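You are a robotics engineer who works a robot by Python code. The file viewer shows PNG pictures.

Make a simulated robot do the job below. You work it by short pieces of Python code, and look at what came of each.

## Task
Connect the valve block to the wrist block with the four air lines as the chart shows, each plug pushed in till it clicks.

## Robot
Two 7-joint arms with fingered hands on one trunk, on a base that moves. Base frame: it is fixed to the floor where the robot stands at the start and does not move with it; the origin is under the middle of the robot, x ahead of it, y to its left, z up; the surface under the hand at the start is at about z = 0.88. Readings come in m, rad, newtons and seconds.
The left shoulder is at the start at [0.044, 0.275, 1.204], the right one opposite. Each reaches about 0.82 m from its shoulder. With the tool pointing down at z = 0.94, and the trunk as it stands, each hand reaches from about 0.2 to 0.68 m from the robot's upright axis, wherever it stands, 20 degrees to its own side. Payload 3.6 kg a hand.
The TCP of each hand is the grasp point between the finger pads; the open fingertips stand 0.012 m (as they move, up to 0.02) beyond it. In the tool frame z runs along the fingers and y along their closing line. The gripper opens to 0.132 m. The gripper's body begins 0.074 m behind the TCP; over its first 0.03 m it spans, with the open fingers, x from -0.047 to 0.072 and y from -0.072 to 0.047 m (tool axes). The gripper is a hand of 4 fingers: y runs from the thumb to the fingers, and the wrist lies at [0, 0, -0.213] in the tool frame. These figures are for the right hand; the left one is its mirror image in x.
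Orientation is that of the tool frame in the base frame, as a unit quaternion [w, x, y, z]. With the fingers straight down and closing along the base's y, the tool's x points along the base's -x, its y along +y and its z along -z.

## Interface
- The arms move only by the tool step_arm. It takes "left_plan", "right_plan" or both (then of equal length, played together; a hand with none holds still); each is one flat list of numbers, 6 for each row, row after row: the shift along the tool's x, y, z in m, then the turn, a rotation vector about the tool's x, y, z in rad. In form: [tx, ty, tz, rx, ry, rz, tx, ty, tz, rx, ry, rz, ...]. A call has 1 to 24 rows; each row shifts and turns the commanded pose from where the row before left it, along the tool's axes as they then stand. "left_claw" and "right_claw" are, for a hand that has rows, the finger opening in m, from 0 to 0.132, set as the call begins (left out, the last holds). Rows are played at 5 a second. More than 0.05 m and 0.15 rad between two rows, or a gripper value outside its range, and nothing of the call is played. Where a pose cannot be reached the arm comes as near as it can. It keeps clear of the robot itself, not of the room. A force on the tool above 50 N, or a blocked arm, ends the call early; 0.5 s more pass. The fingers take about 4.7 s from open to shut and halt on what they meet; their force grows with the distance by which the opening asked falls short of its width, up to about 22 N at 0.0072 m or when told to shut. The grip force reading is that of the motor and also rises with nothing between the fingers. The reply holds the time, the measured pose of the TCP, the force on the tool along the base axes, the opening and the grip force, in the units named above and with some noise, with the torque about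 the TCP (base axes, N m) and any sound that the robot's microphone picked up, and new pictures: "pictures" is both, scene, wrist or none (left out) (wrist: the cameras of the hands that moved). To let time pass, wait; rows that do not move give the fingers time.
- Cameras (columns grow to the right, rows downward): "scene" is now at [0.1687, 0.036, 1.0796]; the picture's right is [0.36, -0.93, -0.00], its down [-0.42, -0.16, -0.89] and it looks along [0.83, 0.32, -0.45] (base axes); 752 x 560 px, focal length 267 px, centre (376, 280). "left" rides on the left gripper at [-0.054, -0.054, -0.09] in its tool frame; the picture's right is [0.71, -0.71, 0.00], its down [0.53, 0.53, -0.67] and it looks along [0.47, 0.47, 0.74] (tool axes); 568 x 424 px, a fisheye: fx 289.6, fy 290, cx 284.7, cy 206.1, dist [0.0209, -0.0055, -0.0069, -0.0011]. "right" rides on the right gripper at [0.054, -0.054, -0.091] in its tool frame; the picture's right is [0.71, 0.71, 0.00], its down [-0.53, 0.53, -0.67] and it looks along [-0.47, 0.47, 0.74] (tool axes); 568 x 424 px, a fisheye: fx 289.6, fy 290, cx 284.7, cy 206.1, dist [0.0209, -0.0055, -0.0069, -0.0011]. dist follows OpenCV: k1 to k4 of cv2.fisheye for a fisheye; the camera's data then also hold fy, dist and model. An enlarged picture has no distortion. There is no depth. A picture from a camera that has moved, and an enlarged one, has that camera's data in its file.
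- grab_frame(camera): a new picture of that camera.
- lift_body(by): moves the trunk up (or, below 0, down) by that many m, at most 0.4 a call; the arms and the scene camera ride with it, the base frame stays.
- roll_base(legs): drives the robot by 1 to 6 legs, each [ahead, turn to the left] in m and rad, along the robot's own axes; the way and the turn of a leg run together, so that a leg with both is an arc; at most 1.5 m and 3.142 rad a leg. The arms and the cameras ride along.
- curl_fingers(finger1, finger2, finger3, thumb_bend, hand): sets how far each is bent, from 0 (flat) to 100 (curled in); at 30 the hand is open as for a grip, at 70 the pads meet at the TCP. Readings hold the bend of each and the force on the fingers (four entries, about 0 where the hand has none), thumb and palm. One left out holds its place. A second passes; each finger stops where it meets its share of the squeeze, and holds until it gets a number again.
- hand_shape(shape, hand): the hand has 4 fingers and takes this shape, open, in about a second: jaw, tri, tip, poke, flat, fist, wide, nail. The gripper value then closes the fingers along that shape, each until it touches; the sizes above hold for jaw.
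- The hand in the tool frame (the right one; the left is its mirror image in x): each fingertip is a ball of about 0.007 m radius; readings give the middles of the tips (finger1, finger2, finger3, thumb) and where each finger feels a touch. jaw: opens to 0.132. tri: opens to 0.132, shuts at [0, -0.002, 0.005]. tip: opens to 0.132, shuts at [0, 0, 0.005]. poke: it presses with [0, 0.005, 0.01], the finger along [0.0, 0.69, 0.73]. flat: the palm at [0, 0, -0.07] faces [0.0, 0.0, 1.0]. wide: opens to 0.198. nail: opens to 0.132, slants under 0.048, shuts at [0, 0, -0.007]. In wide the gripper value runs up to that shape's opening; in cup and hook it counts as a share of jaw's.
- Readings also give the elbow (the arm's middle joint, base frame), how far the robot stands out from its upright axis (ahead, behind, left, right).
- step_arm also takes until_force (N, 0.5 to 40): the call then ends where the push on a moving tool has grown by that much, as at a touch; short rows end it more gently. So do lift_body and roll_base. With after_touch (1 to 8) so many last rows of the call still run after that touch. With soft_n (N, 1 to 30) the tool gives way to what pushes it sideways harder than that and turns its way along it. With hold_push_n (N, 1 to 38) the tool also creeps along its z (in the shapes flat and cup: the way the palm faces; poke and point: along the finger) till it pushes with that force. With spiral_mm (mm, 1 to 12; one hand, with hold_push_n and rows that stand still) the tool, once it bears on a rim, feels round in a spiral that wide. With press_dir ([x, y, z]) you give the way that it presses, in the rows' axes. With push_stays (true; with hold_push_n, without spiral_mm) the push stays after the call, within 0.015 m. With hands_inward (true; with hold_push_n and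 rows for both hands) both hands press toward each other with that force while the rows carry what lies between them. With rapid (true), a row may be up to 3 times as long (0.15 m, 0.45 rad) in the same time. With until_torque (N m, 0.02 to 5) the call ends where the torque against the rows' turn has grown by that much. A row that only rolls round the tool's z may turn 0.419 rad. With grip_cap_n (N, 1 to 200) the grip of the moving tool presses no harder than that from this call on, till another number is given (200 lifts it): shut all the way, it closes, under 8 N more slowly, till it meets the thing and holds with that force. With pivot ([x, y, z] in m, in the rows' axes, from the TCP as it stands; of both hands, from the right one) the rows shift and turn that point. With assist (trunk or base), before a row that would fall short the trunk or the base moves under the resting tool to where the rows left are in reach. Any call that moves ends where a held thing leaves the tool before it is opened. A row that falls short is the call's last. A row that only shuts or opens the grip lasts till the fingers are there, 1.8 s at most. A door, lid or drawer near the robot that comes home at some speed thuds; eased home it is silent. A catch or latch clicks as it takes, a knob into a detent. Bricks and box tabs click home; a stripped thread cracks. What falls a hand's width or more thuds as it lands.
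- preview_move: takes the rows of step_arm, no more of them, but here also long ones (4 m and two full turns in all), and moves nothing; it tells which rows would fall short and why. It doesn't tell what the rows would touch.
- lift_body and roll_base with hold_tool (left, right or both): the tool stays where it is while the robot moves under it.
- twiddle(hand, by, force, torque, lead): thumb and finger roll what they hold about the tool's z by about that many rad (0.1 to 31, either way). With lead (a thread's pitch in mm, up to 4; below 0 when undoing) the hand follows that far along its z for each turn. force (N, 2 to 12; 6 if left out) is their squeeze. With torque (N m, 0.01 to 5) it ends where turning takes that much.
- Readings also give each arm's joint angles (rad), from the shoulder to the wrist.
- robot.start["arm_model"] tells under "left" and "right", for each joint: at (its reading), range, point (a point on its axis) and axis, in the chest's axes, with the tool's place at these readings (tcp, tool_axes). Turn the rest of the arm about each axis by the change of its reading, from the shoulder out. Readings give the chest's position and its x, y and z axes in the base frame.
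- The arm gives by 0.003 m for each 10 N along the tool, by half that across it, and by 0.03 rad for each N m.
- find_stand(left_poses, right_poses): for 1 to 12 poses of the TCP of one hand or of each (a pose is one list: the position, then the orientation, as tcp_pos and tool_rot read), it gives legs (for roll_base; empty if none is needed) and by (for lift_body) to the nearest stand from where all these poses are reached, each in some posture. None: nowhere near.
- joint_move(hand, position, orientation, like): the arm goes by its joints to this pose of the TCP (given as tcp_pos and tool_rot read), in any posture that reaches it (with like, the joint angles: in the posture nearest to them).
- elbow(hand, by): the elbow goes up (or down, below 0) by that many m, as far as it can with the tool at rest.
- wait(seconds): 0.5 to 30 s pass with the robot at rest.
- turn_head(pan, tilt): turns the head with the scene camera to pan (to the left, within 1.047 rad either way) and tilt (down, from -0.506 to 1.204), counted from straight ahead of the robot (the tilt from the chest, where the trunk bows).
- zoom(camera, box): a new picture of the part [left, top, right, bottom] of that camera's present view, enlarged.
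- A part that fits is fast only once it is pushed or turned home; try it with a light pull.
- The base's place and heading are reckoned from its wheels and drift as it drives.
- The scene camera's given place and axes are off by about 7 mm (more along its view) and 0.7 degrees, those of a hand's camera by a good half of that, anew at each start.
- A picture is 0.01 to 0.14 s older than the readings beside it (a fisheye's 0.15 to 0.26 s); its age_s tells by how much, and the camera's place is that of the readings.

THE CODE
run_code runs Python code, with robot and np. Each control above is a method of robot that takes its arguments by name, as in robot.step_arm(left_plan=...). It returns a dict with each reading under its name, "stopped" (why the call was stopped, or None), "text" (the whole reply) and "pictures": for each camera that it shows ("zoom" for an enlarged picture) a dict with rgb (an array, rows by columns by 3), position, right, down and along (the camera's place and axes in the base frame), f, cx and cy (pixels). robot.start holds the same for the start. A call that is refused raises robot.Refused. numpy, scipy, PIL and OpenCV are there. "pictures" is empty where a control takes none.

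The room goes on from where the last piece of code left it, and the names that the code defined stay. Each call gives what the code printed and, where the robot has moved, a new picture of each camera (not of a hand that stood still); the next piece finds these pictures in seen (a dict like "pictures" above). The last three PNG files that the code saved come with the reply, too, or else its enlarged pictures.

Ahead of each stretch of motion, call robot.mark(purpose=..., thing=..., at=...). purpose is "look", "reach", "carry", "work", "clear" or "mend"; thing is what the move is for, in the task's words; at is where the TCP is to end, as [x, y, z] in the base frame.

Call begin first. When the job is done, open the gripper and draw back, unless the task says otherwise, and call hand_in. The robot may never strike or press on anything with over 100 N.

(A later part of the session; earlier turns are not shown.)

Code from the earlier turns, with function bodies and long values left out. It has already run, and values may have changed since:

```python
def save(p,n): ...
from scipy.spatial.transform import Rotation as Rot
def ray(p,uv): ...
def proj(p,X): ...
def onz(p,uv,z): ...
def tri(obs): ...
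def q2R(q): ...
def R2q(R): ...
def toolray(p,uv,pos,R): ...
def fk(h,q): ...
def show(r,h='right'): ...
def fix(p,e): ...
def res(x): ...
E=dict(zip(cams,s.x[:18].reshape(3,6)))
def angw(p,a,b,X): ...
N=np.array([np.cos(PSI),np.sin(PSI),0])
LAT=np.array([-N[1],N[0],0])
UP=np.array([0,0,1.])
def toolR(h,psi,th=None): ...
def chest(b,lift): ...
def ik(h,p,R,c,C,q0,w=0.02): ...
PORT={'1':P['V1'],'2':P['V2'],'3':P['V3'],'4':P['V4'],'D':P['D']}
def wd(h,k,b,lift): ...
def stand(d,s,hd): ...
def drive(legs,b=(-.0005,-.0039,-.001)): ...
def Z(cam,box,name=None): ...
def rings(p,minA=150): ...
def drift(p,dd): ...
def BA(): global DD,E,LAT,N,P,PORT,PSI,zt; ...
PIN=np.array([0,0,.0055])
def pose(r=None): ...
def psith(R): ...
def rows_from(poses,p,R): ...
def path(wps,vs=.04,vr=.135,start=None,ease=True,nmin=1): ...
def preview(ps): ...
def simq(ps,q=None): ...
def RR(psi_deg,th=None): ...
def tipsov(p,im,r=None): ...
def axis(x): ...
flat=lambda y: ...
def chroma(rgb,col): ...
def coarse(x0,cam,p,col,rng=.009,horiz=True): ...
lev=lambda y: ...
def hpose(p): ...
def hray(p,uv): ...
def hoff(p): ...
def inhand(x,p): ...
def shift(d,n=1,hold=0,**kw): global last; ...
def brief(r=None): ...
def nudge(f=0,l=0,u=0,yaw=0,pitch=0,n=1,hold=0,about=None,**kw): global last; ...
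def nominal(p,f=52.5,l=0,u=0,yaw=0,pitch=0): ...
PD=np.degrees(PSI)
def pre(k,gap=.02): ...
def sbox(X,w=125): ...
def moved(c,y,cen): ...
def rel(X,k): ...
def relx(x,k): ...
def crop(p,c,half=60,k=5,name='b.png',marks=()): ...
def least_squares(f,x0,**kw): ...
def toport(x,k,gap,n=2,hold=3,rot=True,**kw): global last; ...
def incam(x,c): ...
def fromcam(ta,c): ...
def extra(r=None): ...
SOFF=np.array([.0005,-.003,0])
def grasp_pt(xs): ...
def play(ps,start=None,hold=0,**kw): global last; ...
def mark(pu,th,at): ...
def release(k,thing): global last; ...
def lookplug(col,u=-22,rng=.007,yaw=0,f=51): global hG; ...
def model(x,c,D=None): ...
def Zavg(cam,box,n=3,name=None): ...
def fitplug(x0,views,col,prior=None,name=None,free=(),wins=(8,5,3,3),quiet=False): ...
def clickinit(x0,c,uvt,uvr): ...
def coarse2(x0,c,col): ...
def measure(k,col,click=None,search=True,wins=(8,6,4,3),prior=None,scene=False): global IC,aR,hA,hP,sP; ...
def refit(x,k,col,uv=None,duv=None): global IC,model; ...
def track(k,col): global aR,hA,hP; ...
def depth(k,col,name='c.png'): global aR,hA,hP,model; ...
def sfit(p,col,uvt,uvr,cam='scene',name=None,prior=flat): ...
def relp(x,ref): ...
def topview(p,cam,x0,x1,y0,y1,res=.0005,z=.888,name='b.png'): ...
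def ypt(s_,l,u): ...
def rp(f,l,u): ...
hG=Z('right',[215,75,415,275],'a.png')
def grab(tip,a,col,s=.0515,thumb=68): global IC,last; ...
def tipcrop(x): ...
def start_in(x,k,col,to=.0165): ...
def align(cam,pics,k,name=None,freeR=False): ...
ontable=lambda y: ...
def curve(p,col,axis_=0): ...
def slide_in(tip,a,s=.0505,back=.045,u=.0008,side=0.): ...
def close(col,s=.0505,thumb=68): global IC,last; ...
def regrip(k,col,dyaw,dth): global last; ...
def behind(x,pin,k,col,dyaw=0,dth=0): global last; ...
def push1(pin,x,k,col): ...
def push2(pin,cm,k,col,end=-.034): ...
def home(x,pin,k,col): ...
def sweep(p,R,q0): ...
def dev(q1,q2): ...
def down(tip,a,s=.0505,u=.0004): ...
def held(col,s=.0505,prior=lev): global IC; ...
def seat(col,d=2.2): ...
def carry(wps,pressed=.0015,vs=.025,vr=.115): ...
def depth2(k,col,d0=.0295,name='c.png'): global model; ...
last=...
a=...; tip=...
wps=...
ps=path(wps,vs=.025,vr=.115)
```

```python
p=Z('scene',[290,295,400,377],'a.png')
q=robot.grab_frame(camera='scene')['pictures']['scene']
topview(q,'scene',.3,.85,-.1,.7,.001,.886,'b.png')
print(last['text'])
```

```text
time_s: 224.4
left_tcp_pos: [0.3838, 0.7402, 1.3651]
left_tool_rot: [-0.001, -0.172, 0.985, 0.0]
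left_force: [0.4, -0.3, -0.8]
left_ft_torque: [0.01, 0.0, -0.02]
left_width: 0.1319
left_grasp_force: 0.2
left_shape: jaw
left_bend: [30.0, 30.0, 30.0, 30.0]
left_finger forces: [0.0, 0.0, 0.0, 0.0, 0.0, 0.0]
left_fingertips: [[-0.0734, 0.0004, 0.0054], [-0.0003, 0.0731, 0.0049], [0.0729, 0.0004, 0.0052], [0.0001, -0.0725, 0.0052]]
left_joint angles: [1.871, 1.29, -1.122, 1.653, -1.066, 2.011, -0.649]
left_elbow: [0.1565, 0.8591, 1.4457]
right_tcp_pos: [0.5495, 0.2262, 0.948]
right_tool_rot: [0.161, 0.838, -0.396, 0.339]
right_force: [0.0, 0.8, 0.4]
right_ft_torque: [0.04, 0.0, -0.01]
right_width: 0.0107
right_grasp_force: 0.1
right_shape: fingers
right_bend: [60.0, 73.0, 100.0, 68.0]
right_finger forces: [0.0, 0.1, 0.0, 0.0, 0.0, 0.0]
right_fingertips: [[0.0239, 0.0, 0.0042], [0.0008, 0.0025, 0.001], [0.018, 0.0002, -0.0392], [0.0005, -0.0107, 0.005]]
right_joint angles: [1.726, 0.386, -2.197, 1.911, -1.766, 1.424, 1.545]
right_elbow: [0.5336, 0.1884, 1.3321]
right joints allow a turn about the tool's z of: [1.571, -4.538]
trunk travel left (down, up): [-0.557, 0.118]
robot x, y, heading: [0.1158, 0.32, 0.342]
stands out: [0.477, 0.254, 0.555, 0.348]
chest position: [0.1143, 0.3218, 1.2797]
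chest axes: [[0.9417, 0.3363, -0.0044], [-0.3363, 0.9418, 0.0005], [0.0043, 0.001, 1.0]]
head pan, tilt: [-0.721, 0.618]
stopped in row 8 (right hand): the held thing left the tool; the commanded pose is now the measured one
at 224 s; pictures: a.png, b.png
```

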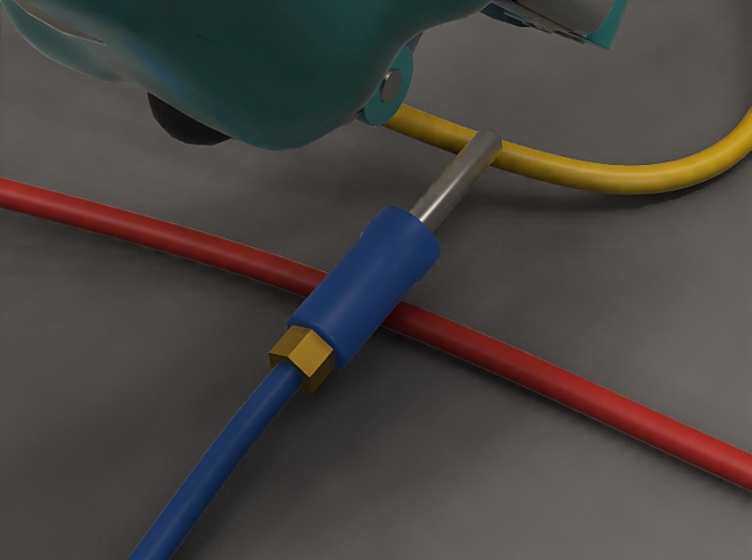

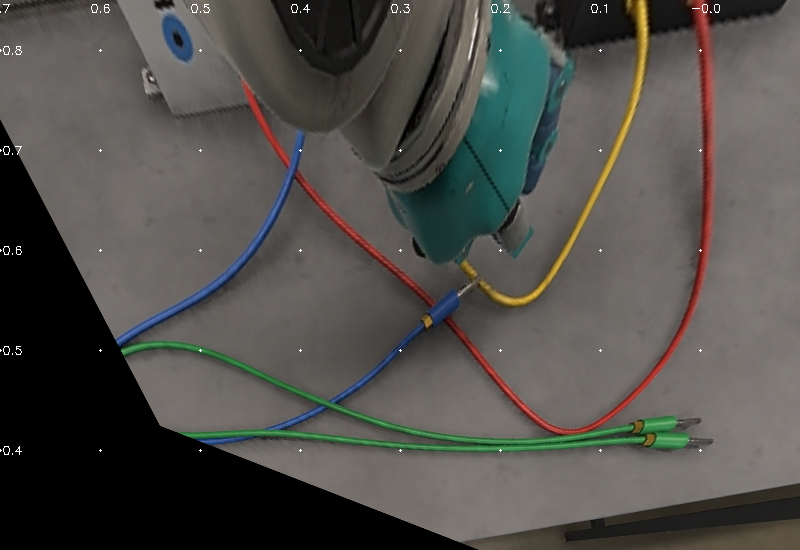

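```python
for fn in ['RR','close','carry','depth2']:print(fn,globals()[fn].__code__.co_filename)
print(PIN,SOFF)
xs=sfit(p,'b',(493,135),(310,355),name='c.png',prior=None);print(xs)
```

```text
RR code18
close code83
carry code104
depth2 code112
[0.     0.     0.0055] [ 0.0005 -0.003   0.    ]
fit tip [0.5623 0.2251 0.8929] yaw -53.21 pitch 5.77 n [48] med 0.31 sd mm [2.91 0.85 2.91] {}
[ 0.5623  0.2251  0.8929 -0.9287  0.1007]
at 224 s; pictures: c.png
```

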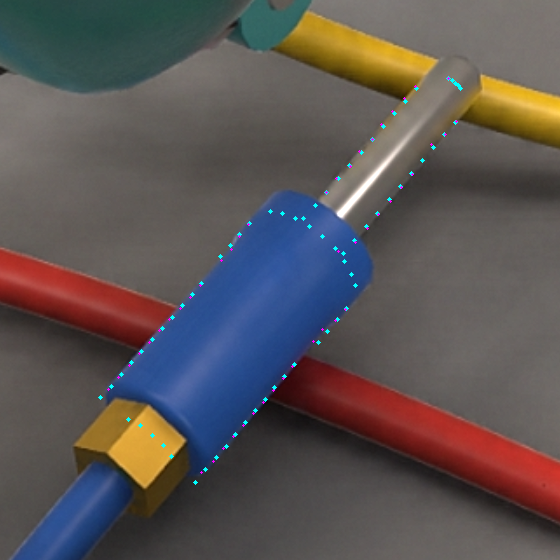

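```python
import linecache
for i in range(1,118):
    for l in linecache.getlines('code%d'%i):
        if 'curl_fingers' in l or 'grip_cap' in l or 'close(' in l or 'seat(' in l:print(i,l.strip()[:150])
def raised(y):return [(y[2]-np.sin(y[4])*.047-.8955)/.001]
xs=sfit(p,'b',(505,118),(325,335),name='c.png',prior=raised);xs=fitplug(xs,[('scene',p)],'b',raised,name='c.png',wins=(14,8,5,3));print(xs)
```

```text
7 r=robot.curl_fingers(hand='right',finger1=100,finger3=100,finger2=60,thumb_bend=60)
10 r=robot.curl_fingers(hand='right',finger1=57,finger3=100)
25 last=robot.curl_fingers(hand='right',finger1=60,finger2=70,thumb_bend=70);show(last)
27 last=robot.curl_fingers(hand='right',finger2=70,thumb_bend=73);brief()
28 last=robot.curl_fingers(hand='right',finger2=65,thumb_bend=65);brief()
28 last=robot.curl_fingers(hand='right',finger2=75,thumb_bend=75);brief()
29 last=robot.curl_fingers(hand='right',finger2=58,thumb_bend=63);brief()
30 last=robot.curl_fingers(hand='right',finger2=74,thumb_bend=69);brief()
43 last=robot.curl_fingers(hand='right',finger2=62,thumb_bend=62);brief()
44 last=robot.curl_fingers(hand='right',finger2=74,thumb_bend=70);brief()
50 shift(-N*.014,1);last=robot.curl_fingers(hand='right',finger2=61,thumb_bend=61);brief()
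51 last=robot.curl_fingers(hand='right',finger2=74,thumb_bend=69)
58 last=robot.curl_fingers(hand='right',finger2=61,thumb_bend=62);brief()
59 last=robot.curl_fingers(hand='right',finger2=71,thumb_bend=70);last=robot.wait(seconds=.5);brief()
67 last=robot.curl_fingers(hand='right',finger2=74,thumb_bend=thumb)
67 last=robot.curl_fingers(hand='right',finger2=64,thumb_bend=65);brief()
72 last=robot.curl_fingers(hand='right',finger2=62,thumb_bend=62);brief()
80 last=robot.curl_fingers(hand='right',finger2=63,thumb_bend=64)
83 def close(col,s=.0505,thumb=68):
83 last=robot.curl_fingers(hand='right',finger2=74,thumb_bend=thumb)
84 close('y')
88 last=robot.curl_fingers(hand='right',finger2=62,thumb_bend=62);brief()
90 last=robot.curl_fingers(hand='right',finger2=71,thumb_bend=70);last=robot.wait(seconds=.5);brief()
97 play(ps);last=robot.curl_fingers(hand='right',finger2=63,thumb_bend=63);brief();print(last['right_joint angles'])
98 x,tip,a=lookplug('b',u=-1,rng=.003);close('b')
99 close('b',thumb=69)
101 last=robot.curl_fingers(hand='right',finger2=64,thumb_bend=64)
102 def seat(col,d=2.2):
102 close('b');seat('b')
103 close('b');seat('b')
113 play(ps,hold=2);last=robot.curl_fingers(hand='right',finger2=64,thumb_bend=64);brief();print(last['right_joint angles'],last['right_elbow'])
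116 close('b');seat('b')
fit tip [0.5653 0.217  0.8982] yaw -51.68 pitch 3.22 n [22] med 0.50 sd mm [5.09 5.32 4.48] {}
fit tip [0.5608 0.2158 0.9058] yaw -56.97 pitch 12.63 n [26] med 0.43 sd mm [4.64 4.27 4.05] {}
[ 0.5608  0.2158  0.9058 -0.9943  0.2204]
at 224 s; pictures: c.png
```

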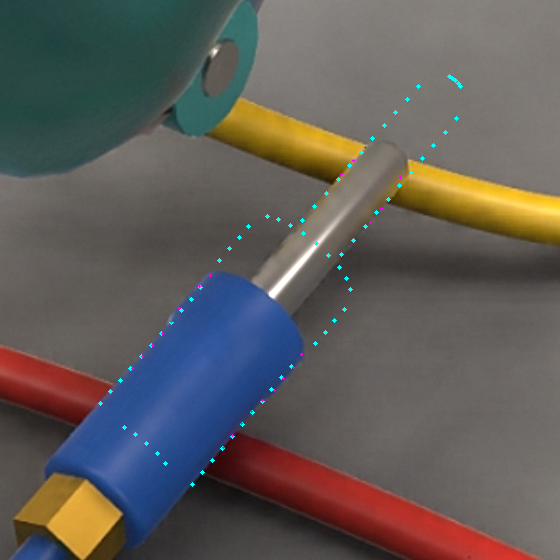

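```python
c=fix(p,E['scene']);t=onz(c,(489,140),.900);r_=onz(c,(318,342),.894);d=t-r_;print(np.linalg.norm(d))
xs=fitplug(np.r_[t,np.arctan2(d[1],d[0]),.1],[('scene',p)],'b',raised,name='c.png',wins=(12,8,5,3));print(xs)
for uv in [(250,262),(450,335),(600,400)]:
    q_=onz(c,uv,.886)-xs[:3];print('red',(q_@axis(xs)*1e3).round(1),(q_@np.cross(UP,axis(xs))*1e3).round(1))
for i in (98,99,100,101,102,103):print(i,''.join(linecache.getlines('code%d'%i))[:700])
```

```text
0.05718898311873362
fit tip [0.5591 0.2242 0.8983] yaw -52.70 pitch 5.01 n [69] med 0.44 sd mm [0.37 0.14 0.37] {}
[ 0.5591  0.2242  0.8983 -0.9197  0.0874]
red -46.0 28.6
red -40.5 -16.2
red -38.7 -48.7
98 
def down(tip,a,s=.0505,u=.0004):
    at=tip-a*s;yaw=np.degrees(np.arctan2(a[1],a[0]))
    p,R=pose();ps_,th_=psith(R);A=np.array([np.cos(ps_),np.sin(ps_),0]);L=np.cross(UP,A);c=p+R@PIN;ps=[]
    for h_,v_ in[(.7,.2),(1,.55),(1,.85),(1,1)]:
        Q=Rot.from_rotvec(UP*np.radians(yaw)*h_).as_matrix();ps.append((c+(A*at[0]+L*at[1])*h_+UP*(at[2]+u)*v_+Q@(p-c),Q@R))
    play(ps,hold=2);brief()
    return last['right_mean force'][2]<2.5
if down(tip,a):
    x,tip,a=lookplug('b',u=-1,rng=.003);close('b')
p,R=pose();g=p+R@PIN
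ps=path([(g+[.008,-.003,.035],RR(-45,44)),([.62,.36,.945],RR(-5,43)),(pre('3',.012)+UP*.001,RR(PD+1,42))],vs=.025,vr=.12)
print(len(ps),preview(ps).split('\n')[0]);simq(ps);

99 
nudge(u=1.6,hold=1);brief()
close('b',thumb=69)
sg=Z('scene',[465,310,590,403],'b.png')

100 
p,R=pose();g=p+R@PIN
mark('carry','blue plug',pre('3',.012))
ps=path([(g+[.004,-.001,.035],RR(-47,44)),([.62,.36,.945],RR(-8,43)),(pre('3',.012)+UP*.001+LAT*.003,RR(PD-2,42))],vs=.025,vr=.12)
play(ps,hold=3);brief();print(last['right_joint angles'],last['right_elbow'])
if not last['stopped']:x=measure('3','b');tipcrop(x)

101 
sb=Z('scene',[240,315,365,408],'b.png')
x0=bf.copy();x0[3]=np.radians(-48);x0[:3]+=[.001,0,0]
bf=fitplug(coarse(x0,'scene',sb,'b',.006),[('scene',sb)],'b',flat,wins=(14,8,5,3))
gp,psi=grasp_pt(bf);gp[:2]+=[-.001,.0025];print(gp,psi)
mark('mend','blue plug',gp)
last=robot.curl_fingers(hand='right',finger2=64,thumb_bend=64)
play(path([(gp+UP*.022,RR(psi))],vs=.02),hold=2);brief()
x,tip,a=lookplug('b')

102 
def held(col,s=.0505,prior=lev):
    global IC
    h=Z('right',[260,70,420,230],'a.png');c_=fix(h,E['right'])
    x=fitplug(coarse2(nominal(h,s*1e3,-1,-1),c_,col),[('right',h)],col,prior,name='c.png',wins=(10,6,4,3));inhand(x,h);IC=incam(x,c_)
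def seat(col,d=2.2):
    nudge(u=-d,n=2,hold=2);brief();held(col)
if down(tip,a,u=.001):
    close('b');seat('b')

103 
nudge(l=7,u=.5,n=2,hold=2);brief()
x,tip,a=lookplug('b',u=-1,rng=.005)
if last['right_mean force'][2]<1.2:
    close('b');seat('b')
at 224 s; pictures: c.png
```

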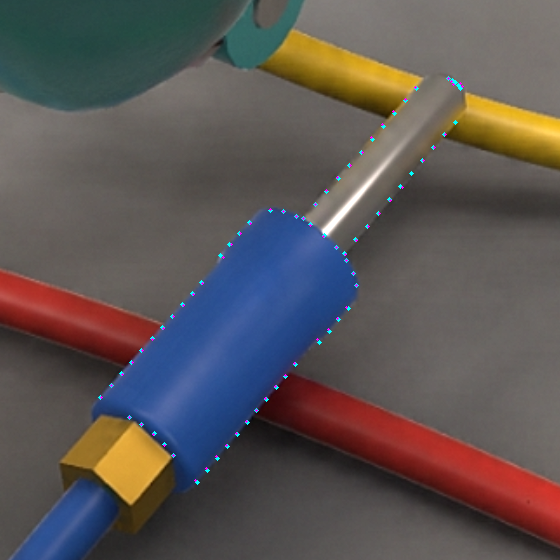

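```python
g=xs[:3]-axis(xs)*.0505+[-.003,0,-.001];psi=np.degrees(xs[3])-.8
mark('mend','blue air line, free plug',g)
last=robot.curl_fingers(hand='right',finger2=64,thumb_bend=64)
play(path([(g+UP*.018,RR(psi))],vs=.02),hold=2,grip_cap_n=5);brief()
def lookplug(col,u=-22,rng=.007,yaw=0,f=51,pitch=0,prior=lev):
    global hG
    hG=Z('right',[215,55,415,255],'a.png')
    x=fitplug(coarse(nominal(hG,f,0,u,yaw,pitch),'right',hG,col,rng),[('right',hG)],col,prior,name='c.png',wins=(14,8,5,3));return (x,)+inhand(x,hG)
x,tip,a=lookplug('b',u=-14,pitch=5,prior=lambda y:[(y[4]-.09)/.03])
```

```text
t 227.1 None | pos [0.522, 0.2662, 0.9165] F [-0.25, -0.15, 0.09] bend [60.0, 64.0, 100.0, 64.0] ff [0.0, 0.0, 0.0, 0.1, 0.0, 0.0] gf 0.0 w 0.0137
   tips [[0.0239, 0.0, 0.0042], [-0.0001, 0.0169, 0.0048], [0.018, 0.0002, -0.0392], [-0.0002, -0.0163, 0.0049]] touch None
fit tip [0.5585 0.2232 0.8971] yaw -53.46 pitch 6.20 n [56] med 0.22 sd mm [0.06 0.16 0.21] {}
in hand (fwd,left,up) mm: tip [ 52.5   2.2 -13.6] at pinch [  0.    2.2 -19.5] yaw -0.1 pitch 6.3
at 227 s; pictures: scene, right, a.png, c.png
```

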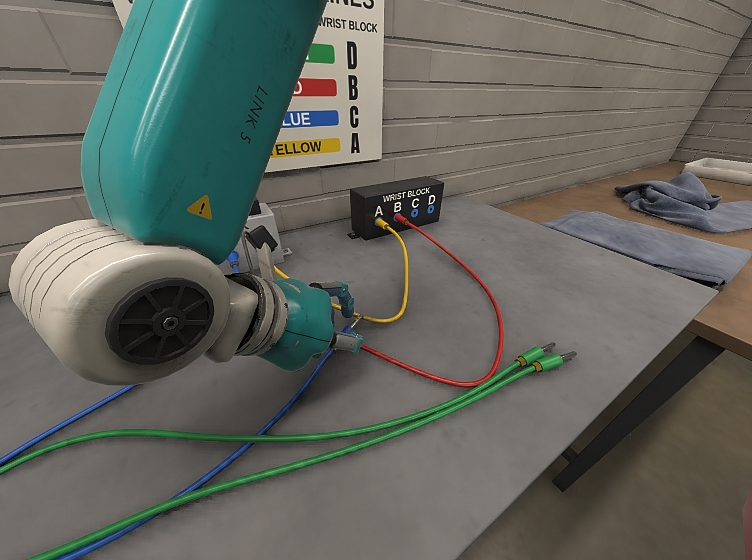

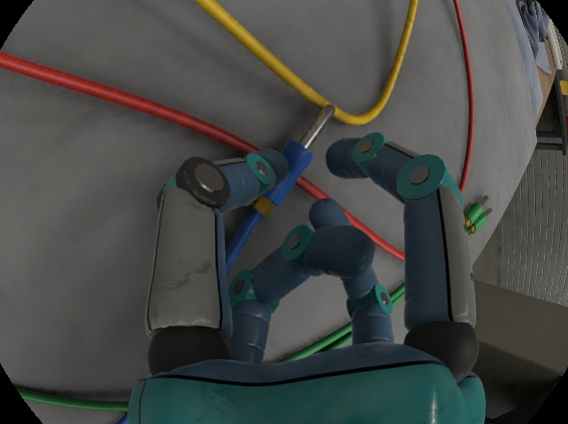

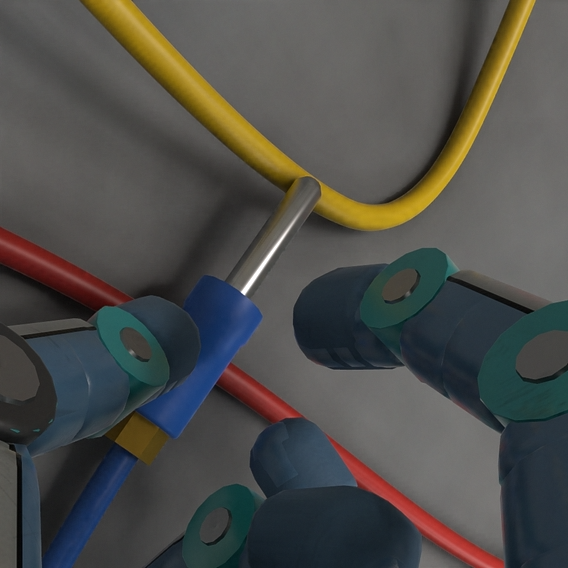

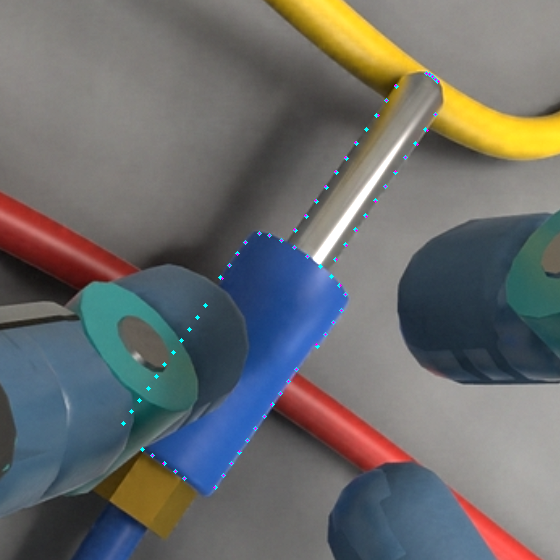

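```python
if down(tip,a,s=.051,u=.0002):
    last=robot.curl_fingers(hand='right',finger2=74,thumb_bend=68);brief()
    last=robot.wait(seconds=.7);brief();held('b',prior=None)
```

```text
t 228.4 None | pos [0.526, 0.2675, 0.8957] F [0.31, 0.21, 0.13] bend [60.0, 64.0, 100.0, 64.0] ff [0.1, 0.0, 0.0, 0.0, 0.0, 0.0] gf 0.0 w 0.0137
   tips [[0.0239, 0.0, 0.0042], [-0.0001, 0.0169, 0.0048], [0.018, 0.0002, -0.0392], [-0.0002, -0.0163, 0.0049]] touch None
t 229.7 None | pos [0.5259, 0.2675, 0.8959] F [0.15, 0.08, 0.16] bend [60.0, 65.0, 100.0, 68.0] ff [0.0, 1.7, 0.1, 0.1, 2.2, 0.0] gf 2.1 w 0.0109
   tips [[0.0239, 0.0, 0.0042], [0.0001, 0.0143, 0.0066], [0.018, 0.0002, -0.0392], [0.0001, -0.0101, 0.0059]] touch [None, [0.0004, 0.009, 0.0065], None, [0.0005, -0.0049, 0.0057]]
t 230.4 None | pos [0.5256, 0.2674, 0.8957] F [0.75, 0.01, 0.35] bend [60.0, 65.0, 100.0, 68.0] ff [0.0, 2.1, 0.1, 0.0, 2.5, 0.0] gf 2.6 w 0.0103
   tips [[0.0239, 0.0, 0.0042], [0.0, 0.0149, 0.0059], [0.018, 0.0002, -0.0392], [0.0, -0.0101, 0.0054]] touch [None, [0.0002, 0.0099, 0.0058], None, [0.0003, -0.0051, 0.0062]]
fit tip [0.5588 0.2244 0.8989] yaw -49.17 pitch 7.02 n [44] med 0.26 sd mm [0.05 0.1  0.12] {}
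in hand (fwd,left,up) mm: tip [49.   1.6  6.8] at pinch [ 0.  -1.9  0.8] yaw 4.1 pitch 7.1
at 230 s; pictures: scene, right, a.png, c.png
```

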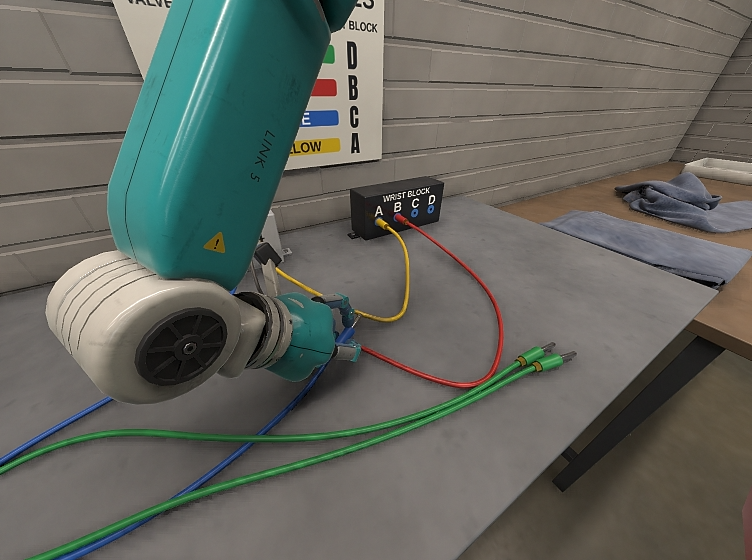

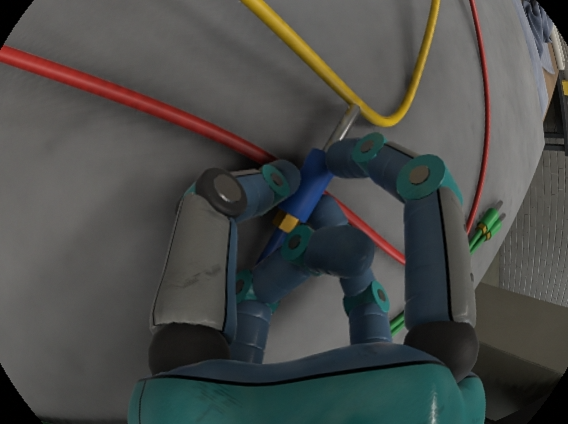

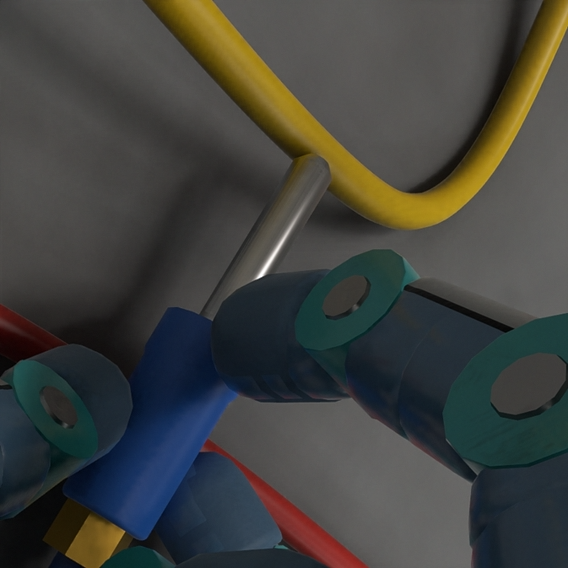

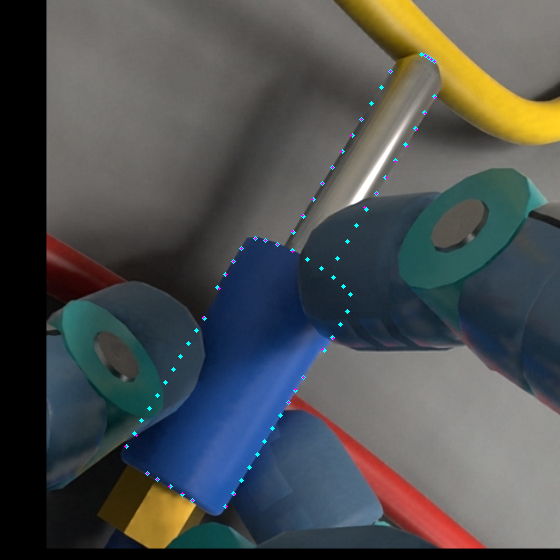

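```python
mark('carry','blue air line plug to wrist port C',pre('C',.012))
p_,R_=pose();play([(p_+UP*.002,R_),(p_+UP*.007,R_)],hold=1,grip_cap_n=8);brief();held('b',prior=None)
```

```text
t 231.3 None | pos [0.5254, 0.2655, 0.9037] F [-1.2, 0.6, -0.9] bend [60.0, 65.0, 100.0, 68.0] ff [0.1, 2.0, 0.0, 0.0, 1.9, 0.0] gf 1.9 w 0.011
   tips [[0.0239, 0.0, 0.0042], [-0.0001, 0.0145, 0.0054], [0.018, 0.0002, -0.0392], [0.0003, -0.0115, 0.006]] touch [None, [0.0008, 0.0095, 0.0061], None, [-0.0004, -0.0048, 0.0071]]
fit tip [0.5587 0.2228 0.9056] yaw -52.86 pitch 8.11 n [37] med 0.25 sd mm [0.32 0.22 0.65] {}
in hand (fwd,left,up) mm: tip [49.7 -0.5  6.5] at pinch [ 0.  -1.  -0.6] yaw 0.5 pitch 8.1
at 231 s; pictures: scene, right, a.png, c.png
```

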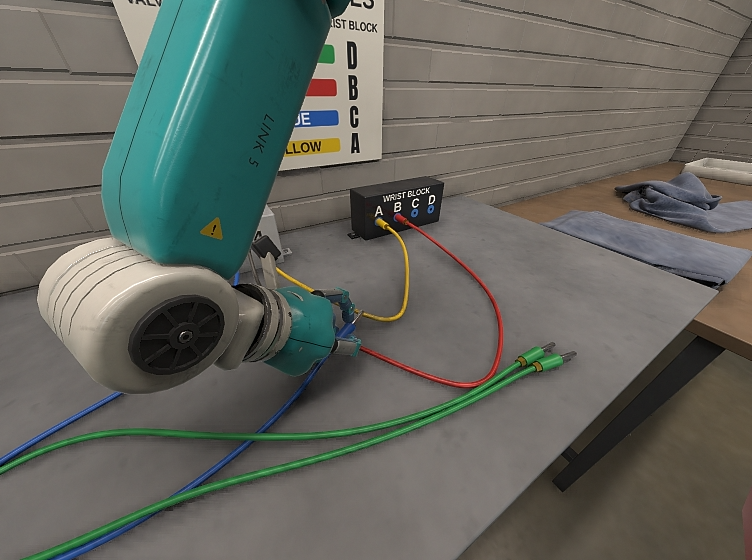

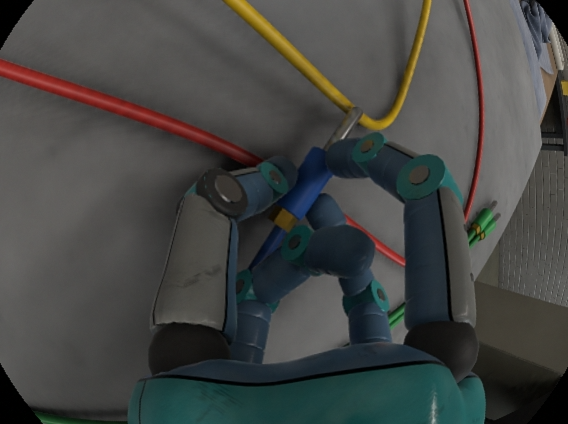

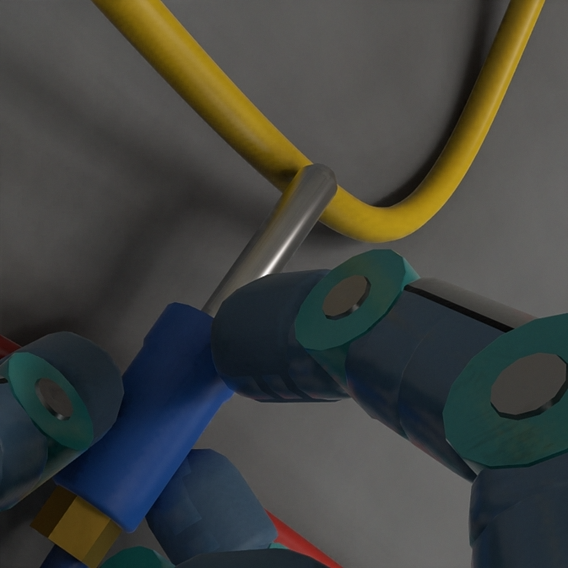

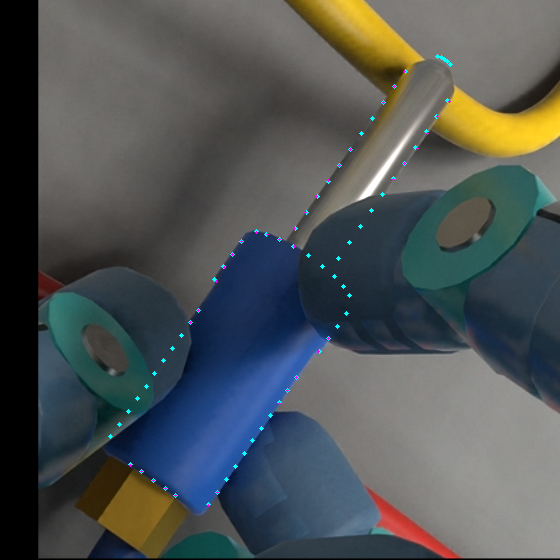

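```python
last=robot.curl_fingers(hand='right',finger2=74,thumb_bend=68);brief();held('b',prior=None)
```

```text
t 232.2 None | pos [0.5257, 0.2657, 0.9038] F [0.33, -0.03, -0.09] bend [60.0, 65.0, 100.0, 67.0] ff [0.1, 3.0, 0.0, 0.1, 3.1, 0.0] gf 3.3 w 0.0107
   tips [[0.0239, 0.0, 0.0042], [-0.0001, 0.0145, 0.0054], [0.018, 0.0002, -0.0392], [-0.0005, -0.0094, 0.0052]] touch [None, [0.0001, 0.0089, 0.0061], None, [0.0003, -0.0051, 0.0046]]
fit tip [0.5594 0.224  0.9059] yaw -52.37 pitch 7.38 n [46] med 0.21 sd mm [0.05 0.1  0.12] {}
in hand (fwd,left,up) mm: tip [49.1  0.4  6.8] at pinch [ 0.  -0.5  0.4] yaw 1.1 pitch 7.4
at 232 s; pictures: scene, a.png, c.png
```

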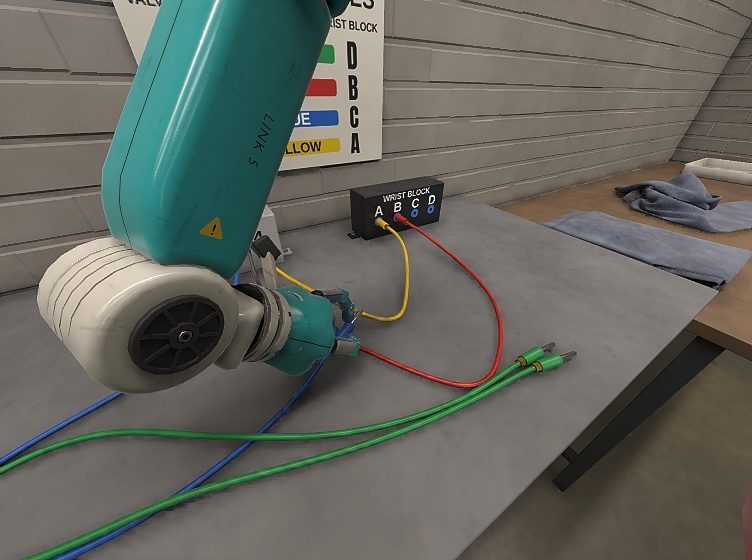

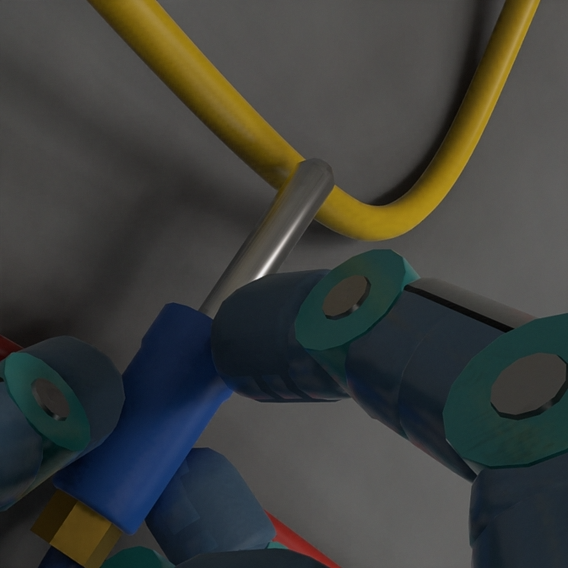

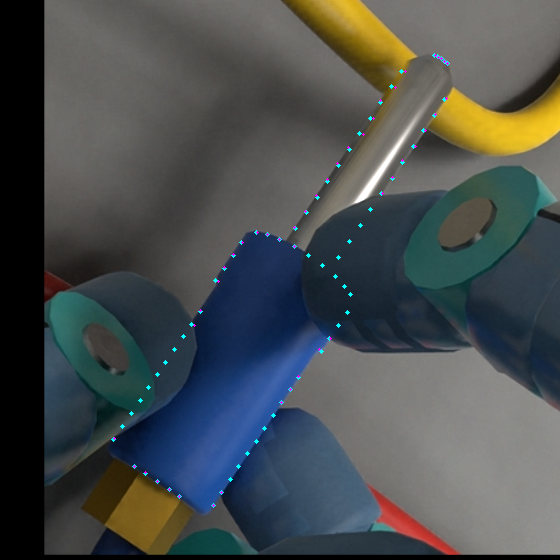

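```python
wps=[([.545,.235,.915],RR(-53)),([.615,.105,.928],RR(-40,42)),([.70,.005,.932],RR(-8,40)),(pre('C',.012)+N*.003-UP*.001,RR(PD+1,38))]
ps=path(wps,vs=.02,vr=.1);pv=preview(ps);print(len(ps),pv)
if pv.startswith('every'):
    play(ps,hold=3);brief();print(last['right_joint angles'],last['right_elbow'])
    if not last['stopped']:x=measure('C','b');tipcrop(x)
```

```text
21 every row is in reach
right fingertips at the last pose, as now bent (base frame): [[0.783, -0.008, 0.934], [0.767, -0.025, 0.919], [0.751, -0.014, 0.965], [0.762, -0.001, 0.919]]
t 237.3 None | pos [0.7619, -0.0118, 0.9227] F [-0.03, 0.21, -0.81] bend [60.0, 65.0, 100.0, 67.0] ff [0.0, 3.3, 0.0, 0.1, 3.5, 0.1] gf 3.4 w 0.0106
   tips [[0.0239, 0.0, 0.0042], [-0.0001, 0.0145, 0.0054], [0.018, 0.0002, -0.0392], [-0.0005, -0.0094, 0.0052]] touch [None, [0.0012, 0.0096, 0.0075], None, [-0.0006, -0.0054, 0.0047]]
[1.19, 1.433, -1.953, 1.648, -2.709, 0.347, 0.086] [0.4712, -0.1433, 1.3093]
align right [ 0.55 -0.83  0.74] [ 0.05 -0.23 -0.17] n [117] med 0.13
fit tip [ 0.8168 -0.0079  0.923 ] yaw 4.50 pitch 5.17 n [45] med 0.29 sd mm [0.08 0.08 0.13] {}
  rel port (fwd,left,up) mm [-11.31  -6.61   1.35] yaw -5.3 pitch 5.2
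in hand (fwd,left,up) mm: tip [47.8 -6.4  9.3] at pinch [ 0.  -1.4  0.2] yaw -5.9 pitch 10.7
at 237 s; pictures: scene, right, a.png, c.png, b.png
```

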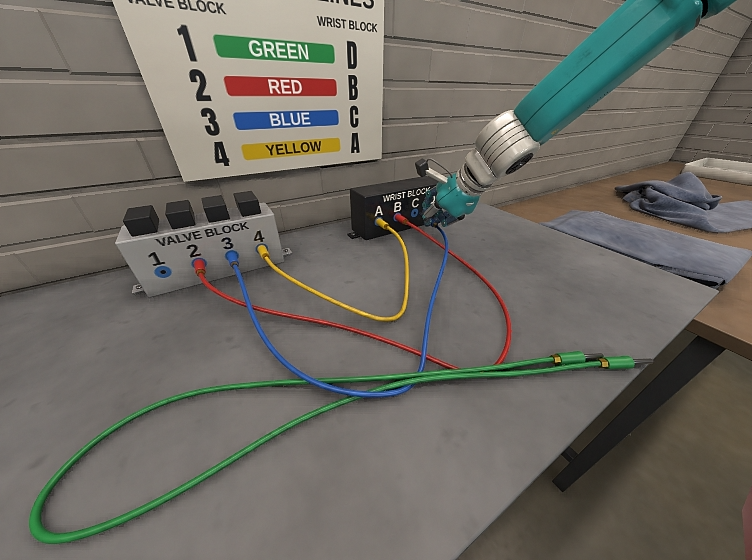

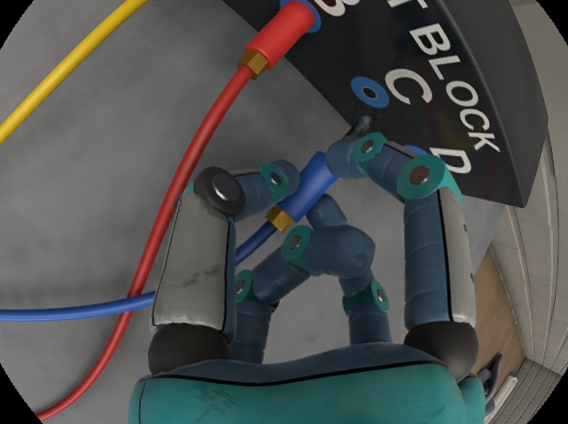

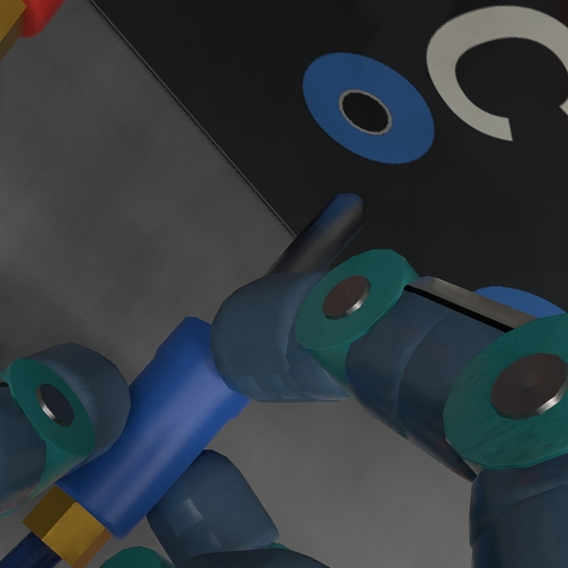

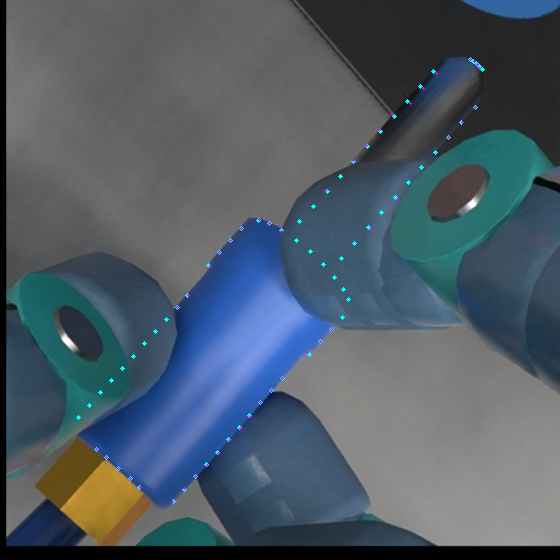

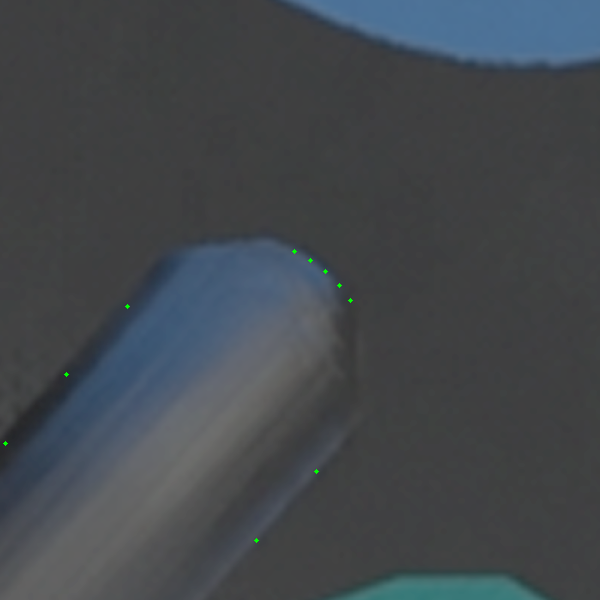

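```python
def toport_ps(x,k,gap,n=3,fy=1,fp=1):
    p,R=pose();d=PORT[k]-N*gap-x[:3];rv=np.cross(axis(x),N);rv=UP*(rv@UP)*fy+LAT*(rv@LAT)*fp;ps=[]
    for i in range(1,n+1):
        Q=Rot.from_rotvec(rv*i/n).as_matrix();ps.append((x[:3]+d*i/n+Q@(p-x[:3]),Q@R))
    return ps
ps=toport_ps(x,'C',.003,fy=.8,fp=.7);ps2=ps+[(ps[-1][0]+N*.02,ps[-1][1])];pv=preview(ps2);print(pv);simq(ps2)
if pv.startswith('every'):
    play(ps,hold=3);brief();print(last['right_joint angles'],last['right_elbow']);x=track('C','b')
```

```text
every row is in reach
right fingertips at the last pose, as now bent (base frame): [[0.81, 0.001, 0.935], [0.795, -0.017, 0.92], [0.781, -0.006, 0.968], [0.789, 0.006, 0.921]]
0 [ 1.21  1.42 -1.97  1.62 -2.6   0.31 -0.03] e 0.000 0.000 m 0.26 [ 0.47 -0.14  1.31]
3 [ 1.39  1.31 -2.22  1.47 -2.32  0.16 -0.2 ] e 0.000 0.001 m 0.35 [ 0.5  -0.11  1.32]
t 238.7 None | pos [0.7693, -0.0087, 0.9251] F [-0.13, -0.04, -0.51] bend [60.0, 65.0, 100.0, 67.0] ff [0.0, 3.2, 0.1, 0.0, 3.4, 0.1] gf 3.9 w 0.0106
   tips [[0.0239, 0.0, 0.0042], [-0.0001, 0.0145, 0.0054], [0.018, 0.0002, -0.0392], [-0.0005, -0.0094, 0.0052]] touch [None, [0.0, 0.0088, 0.0071], None, [-0.0007, -0.0054, 0.0054]]
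[1.339, 1.384, -2.136, 1.569, -2.41, 0.22, -0.18] [0.4864, -0.1234, 1.323]
align right [ 1.2  -0.73  0.59] [ 0.1  -0.16 -0.22] n [89] med 0.18
fit tip [ 0.8238 -0.0012  0.9219] yaw 8.14 pitch 1.62 n [41] med 0.30 sd mm [0.08 0.06 0.12] {}
  rel port (fwd,left,up) mm [-3.28 -1.22  0.29] yaw -1.7 pitch 1.6
in hand (fwd,left,up) mm: tip [47.6 -6.8  9.6] at pinch [ 0.  -1.3  0.4] yaw -6.6 pitch 10.9
at 239 s; pictures: scene, right, a.png, c.png, b.png
```

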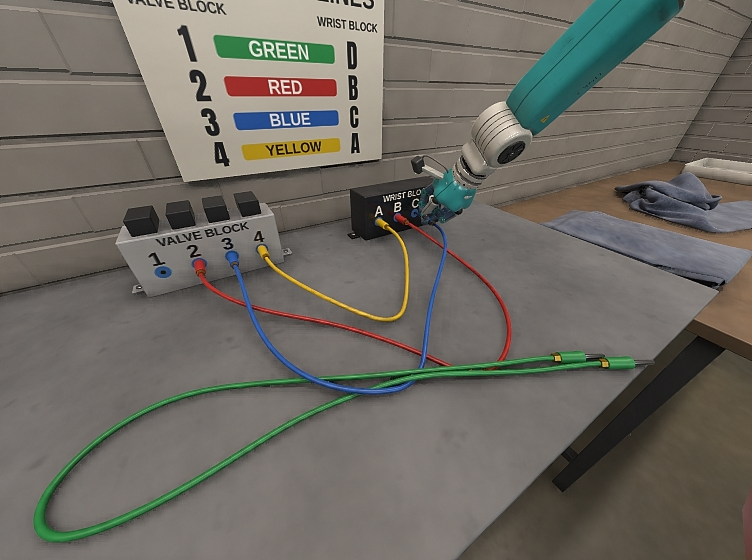

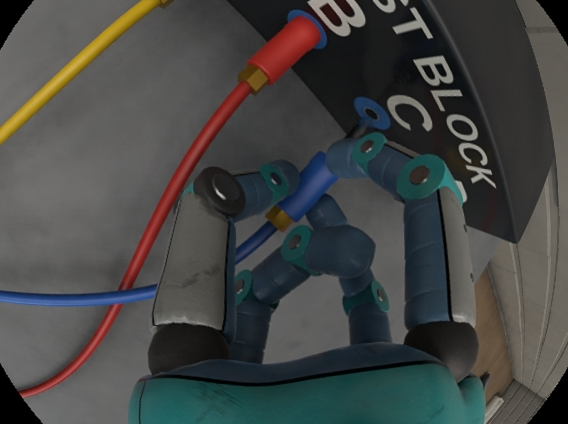

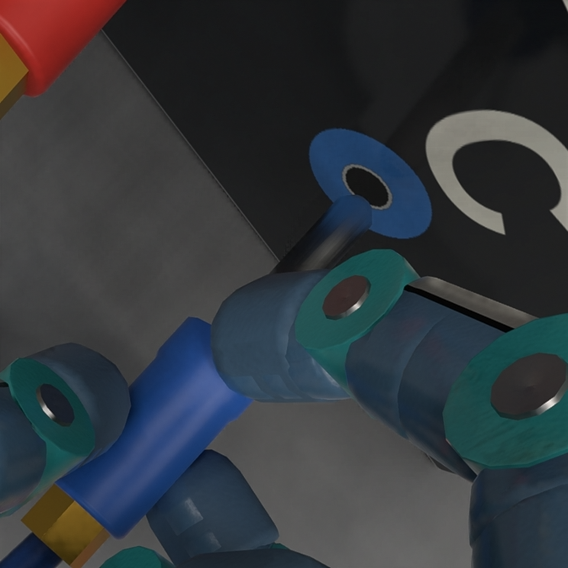

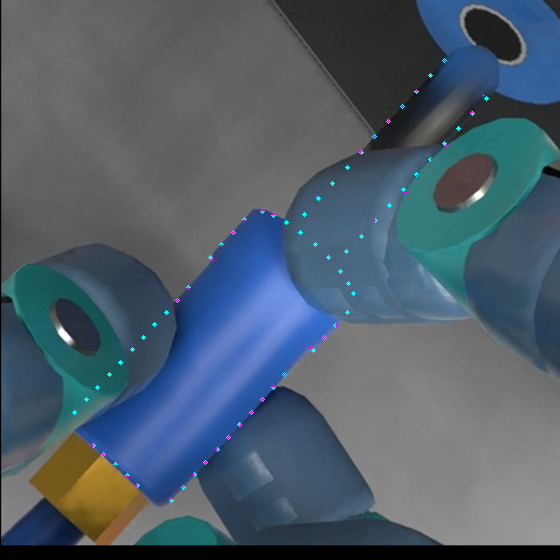

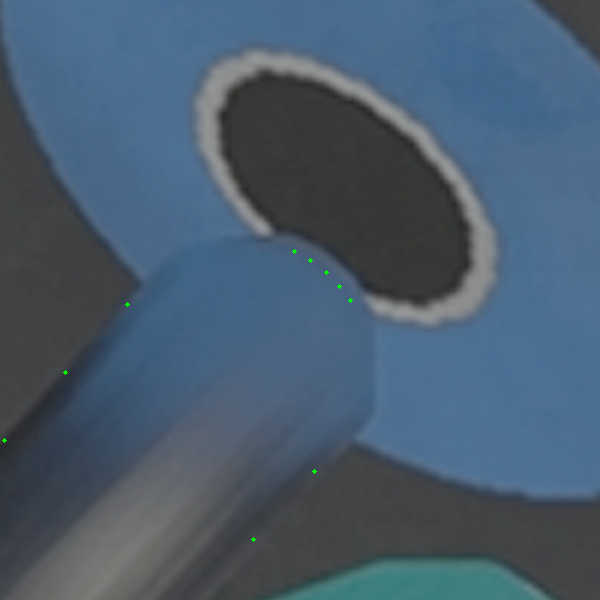

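```python
x=refit(x,'C','b',duv=np.array([1.,-1.]))
x,pin=start_in(x,'C','b',to=.0145);print(last['right_joint angles'])
```

```text
fit tip [ 0.8238 -0.001   0.9222] yaw 8.35 pitch 2.05 n [42] med 0.31 sd mm [0.08 0.06 0.12] {}
  rel port (fwd,left,up) mm [-3.24 -1.07  0.6 ] yaw -1.5 pitch 2.0
in hand (fwd,left,up) mm: tip [47.6 -6.7 10. ] at pinch [ 0.  -1.3  0.3] yaw -6.4 pitch 11.4
t 240.7 None | pos [0.7855, -0.0039, 0.9254] F [-3.8, 0.1, 0.8] bend [60.0, 65.0, 100.0, 67.0] ff [0.0, 3.4, 0.1, 0.1, 3.6, 0.0] gf 3.6 w 0.0105
   tips [[0.0239, 0.0, 0.0042], [-0.0001, 0.0145, 0.0054], [0.018, 0.0002, -0.0392], [-0.0005, -0.0094, 0.0052]] touch [None, [0.0001, 0.0092, 0.0073], None, [-0.001, -0.0053, 0.0052]]
went 0.0167819811864231
align right [ 2.89 -0.16  0.2 ] [ 0.16 -0.17 -0.17] n [96] med 0.03
fit tip [0.8364 0.0018 0.9219] yaw 6.94 pitch 2.32 n [32] med 0.48 sd mm [0.07 0.1  0.12] {}
  rel port (fwd,left,up) mm [ 9.65 -0.4   0.29] yaw -2.9 pitch 2.3
  pinch rel port [-36.13   3.32  -0.79] psi,th [ 4.9 34.6]
[1.389, 1.323, -2.211, 1.496, -2.32, 0.173, -0.215]
at 241 s; pictures: scene, right, b.png, a.png, c.png
```

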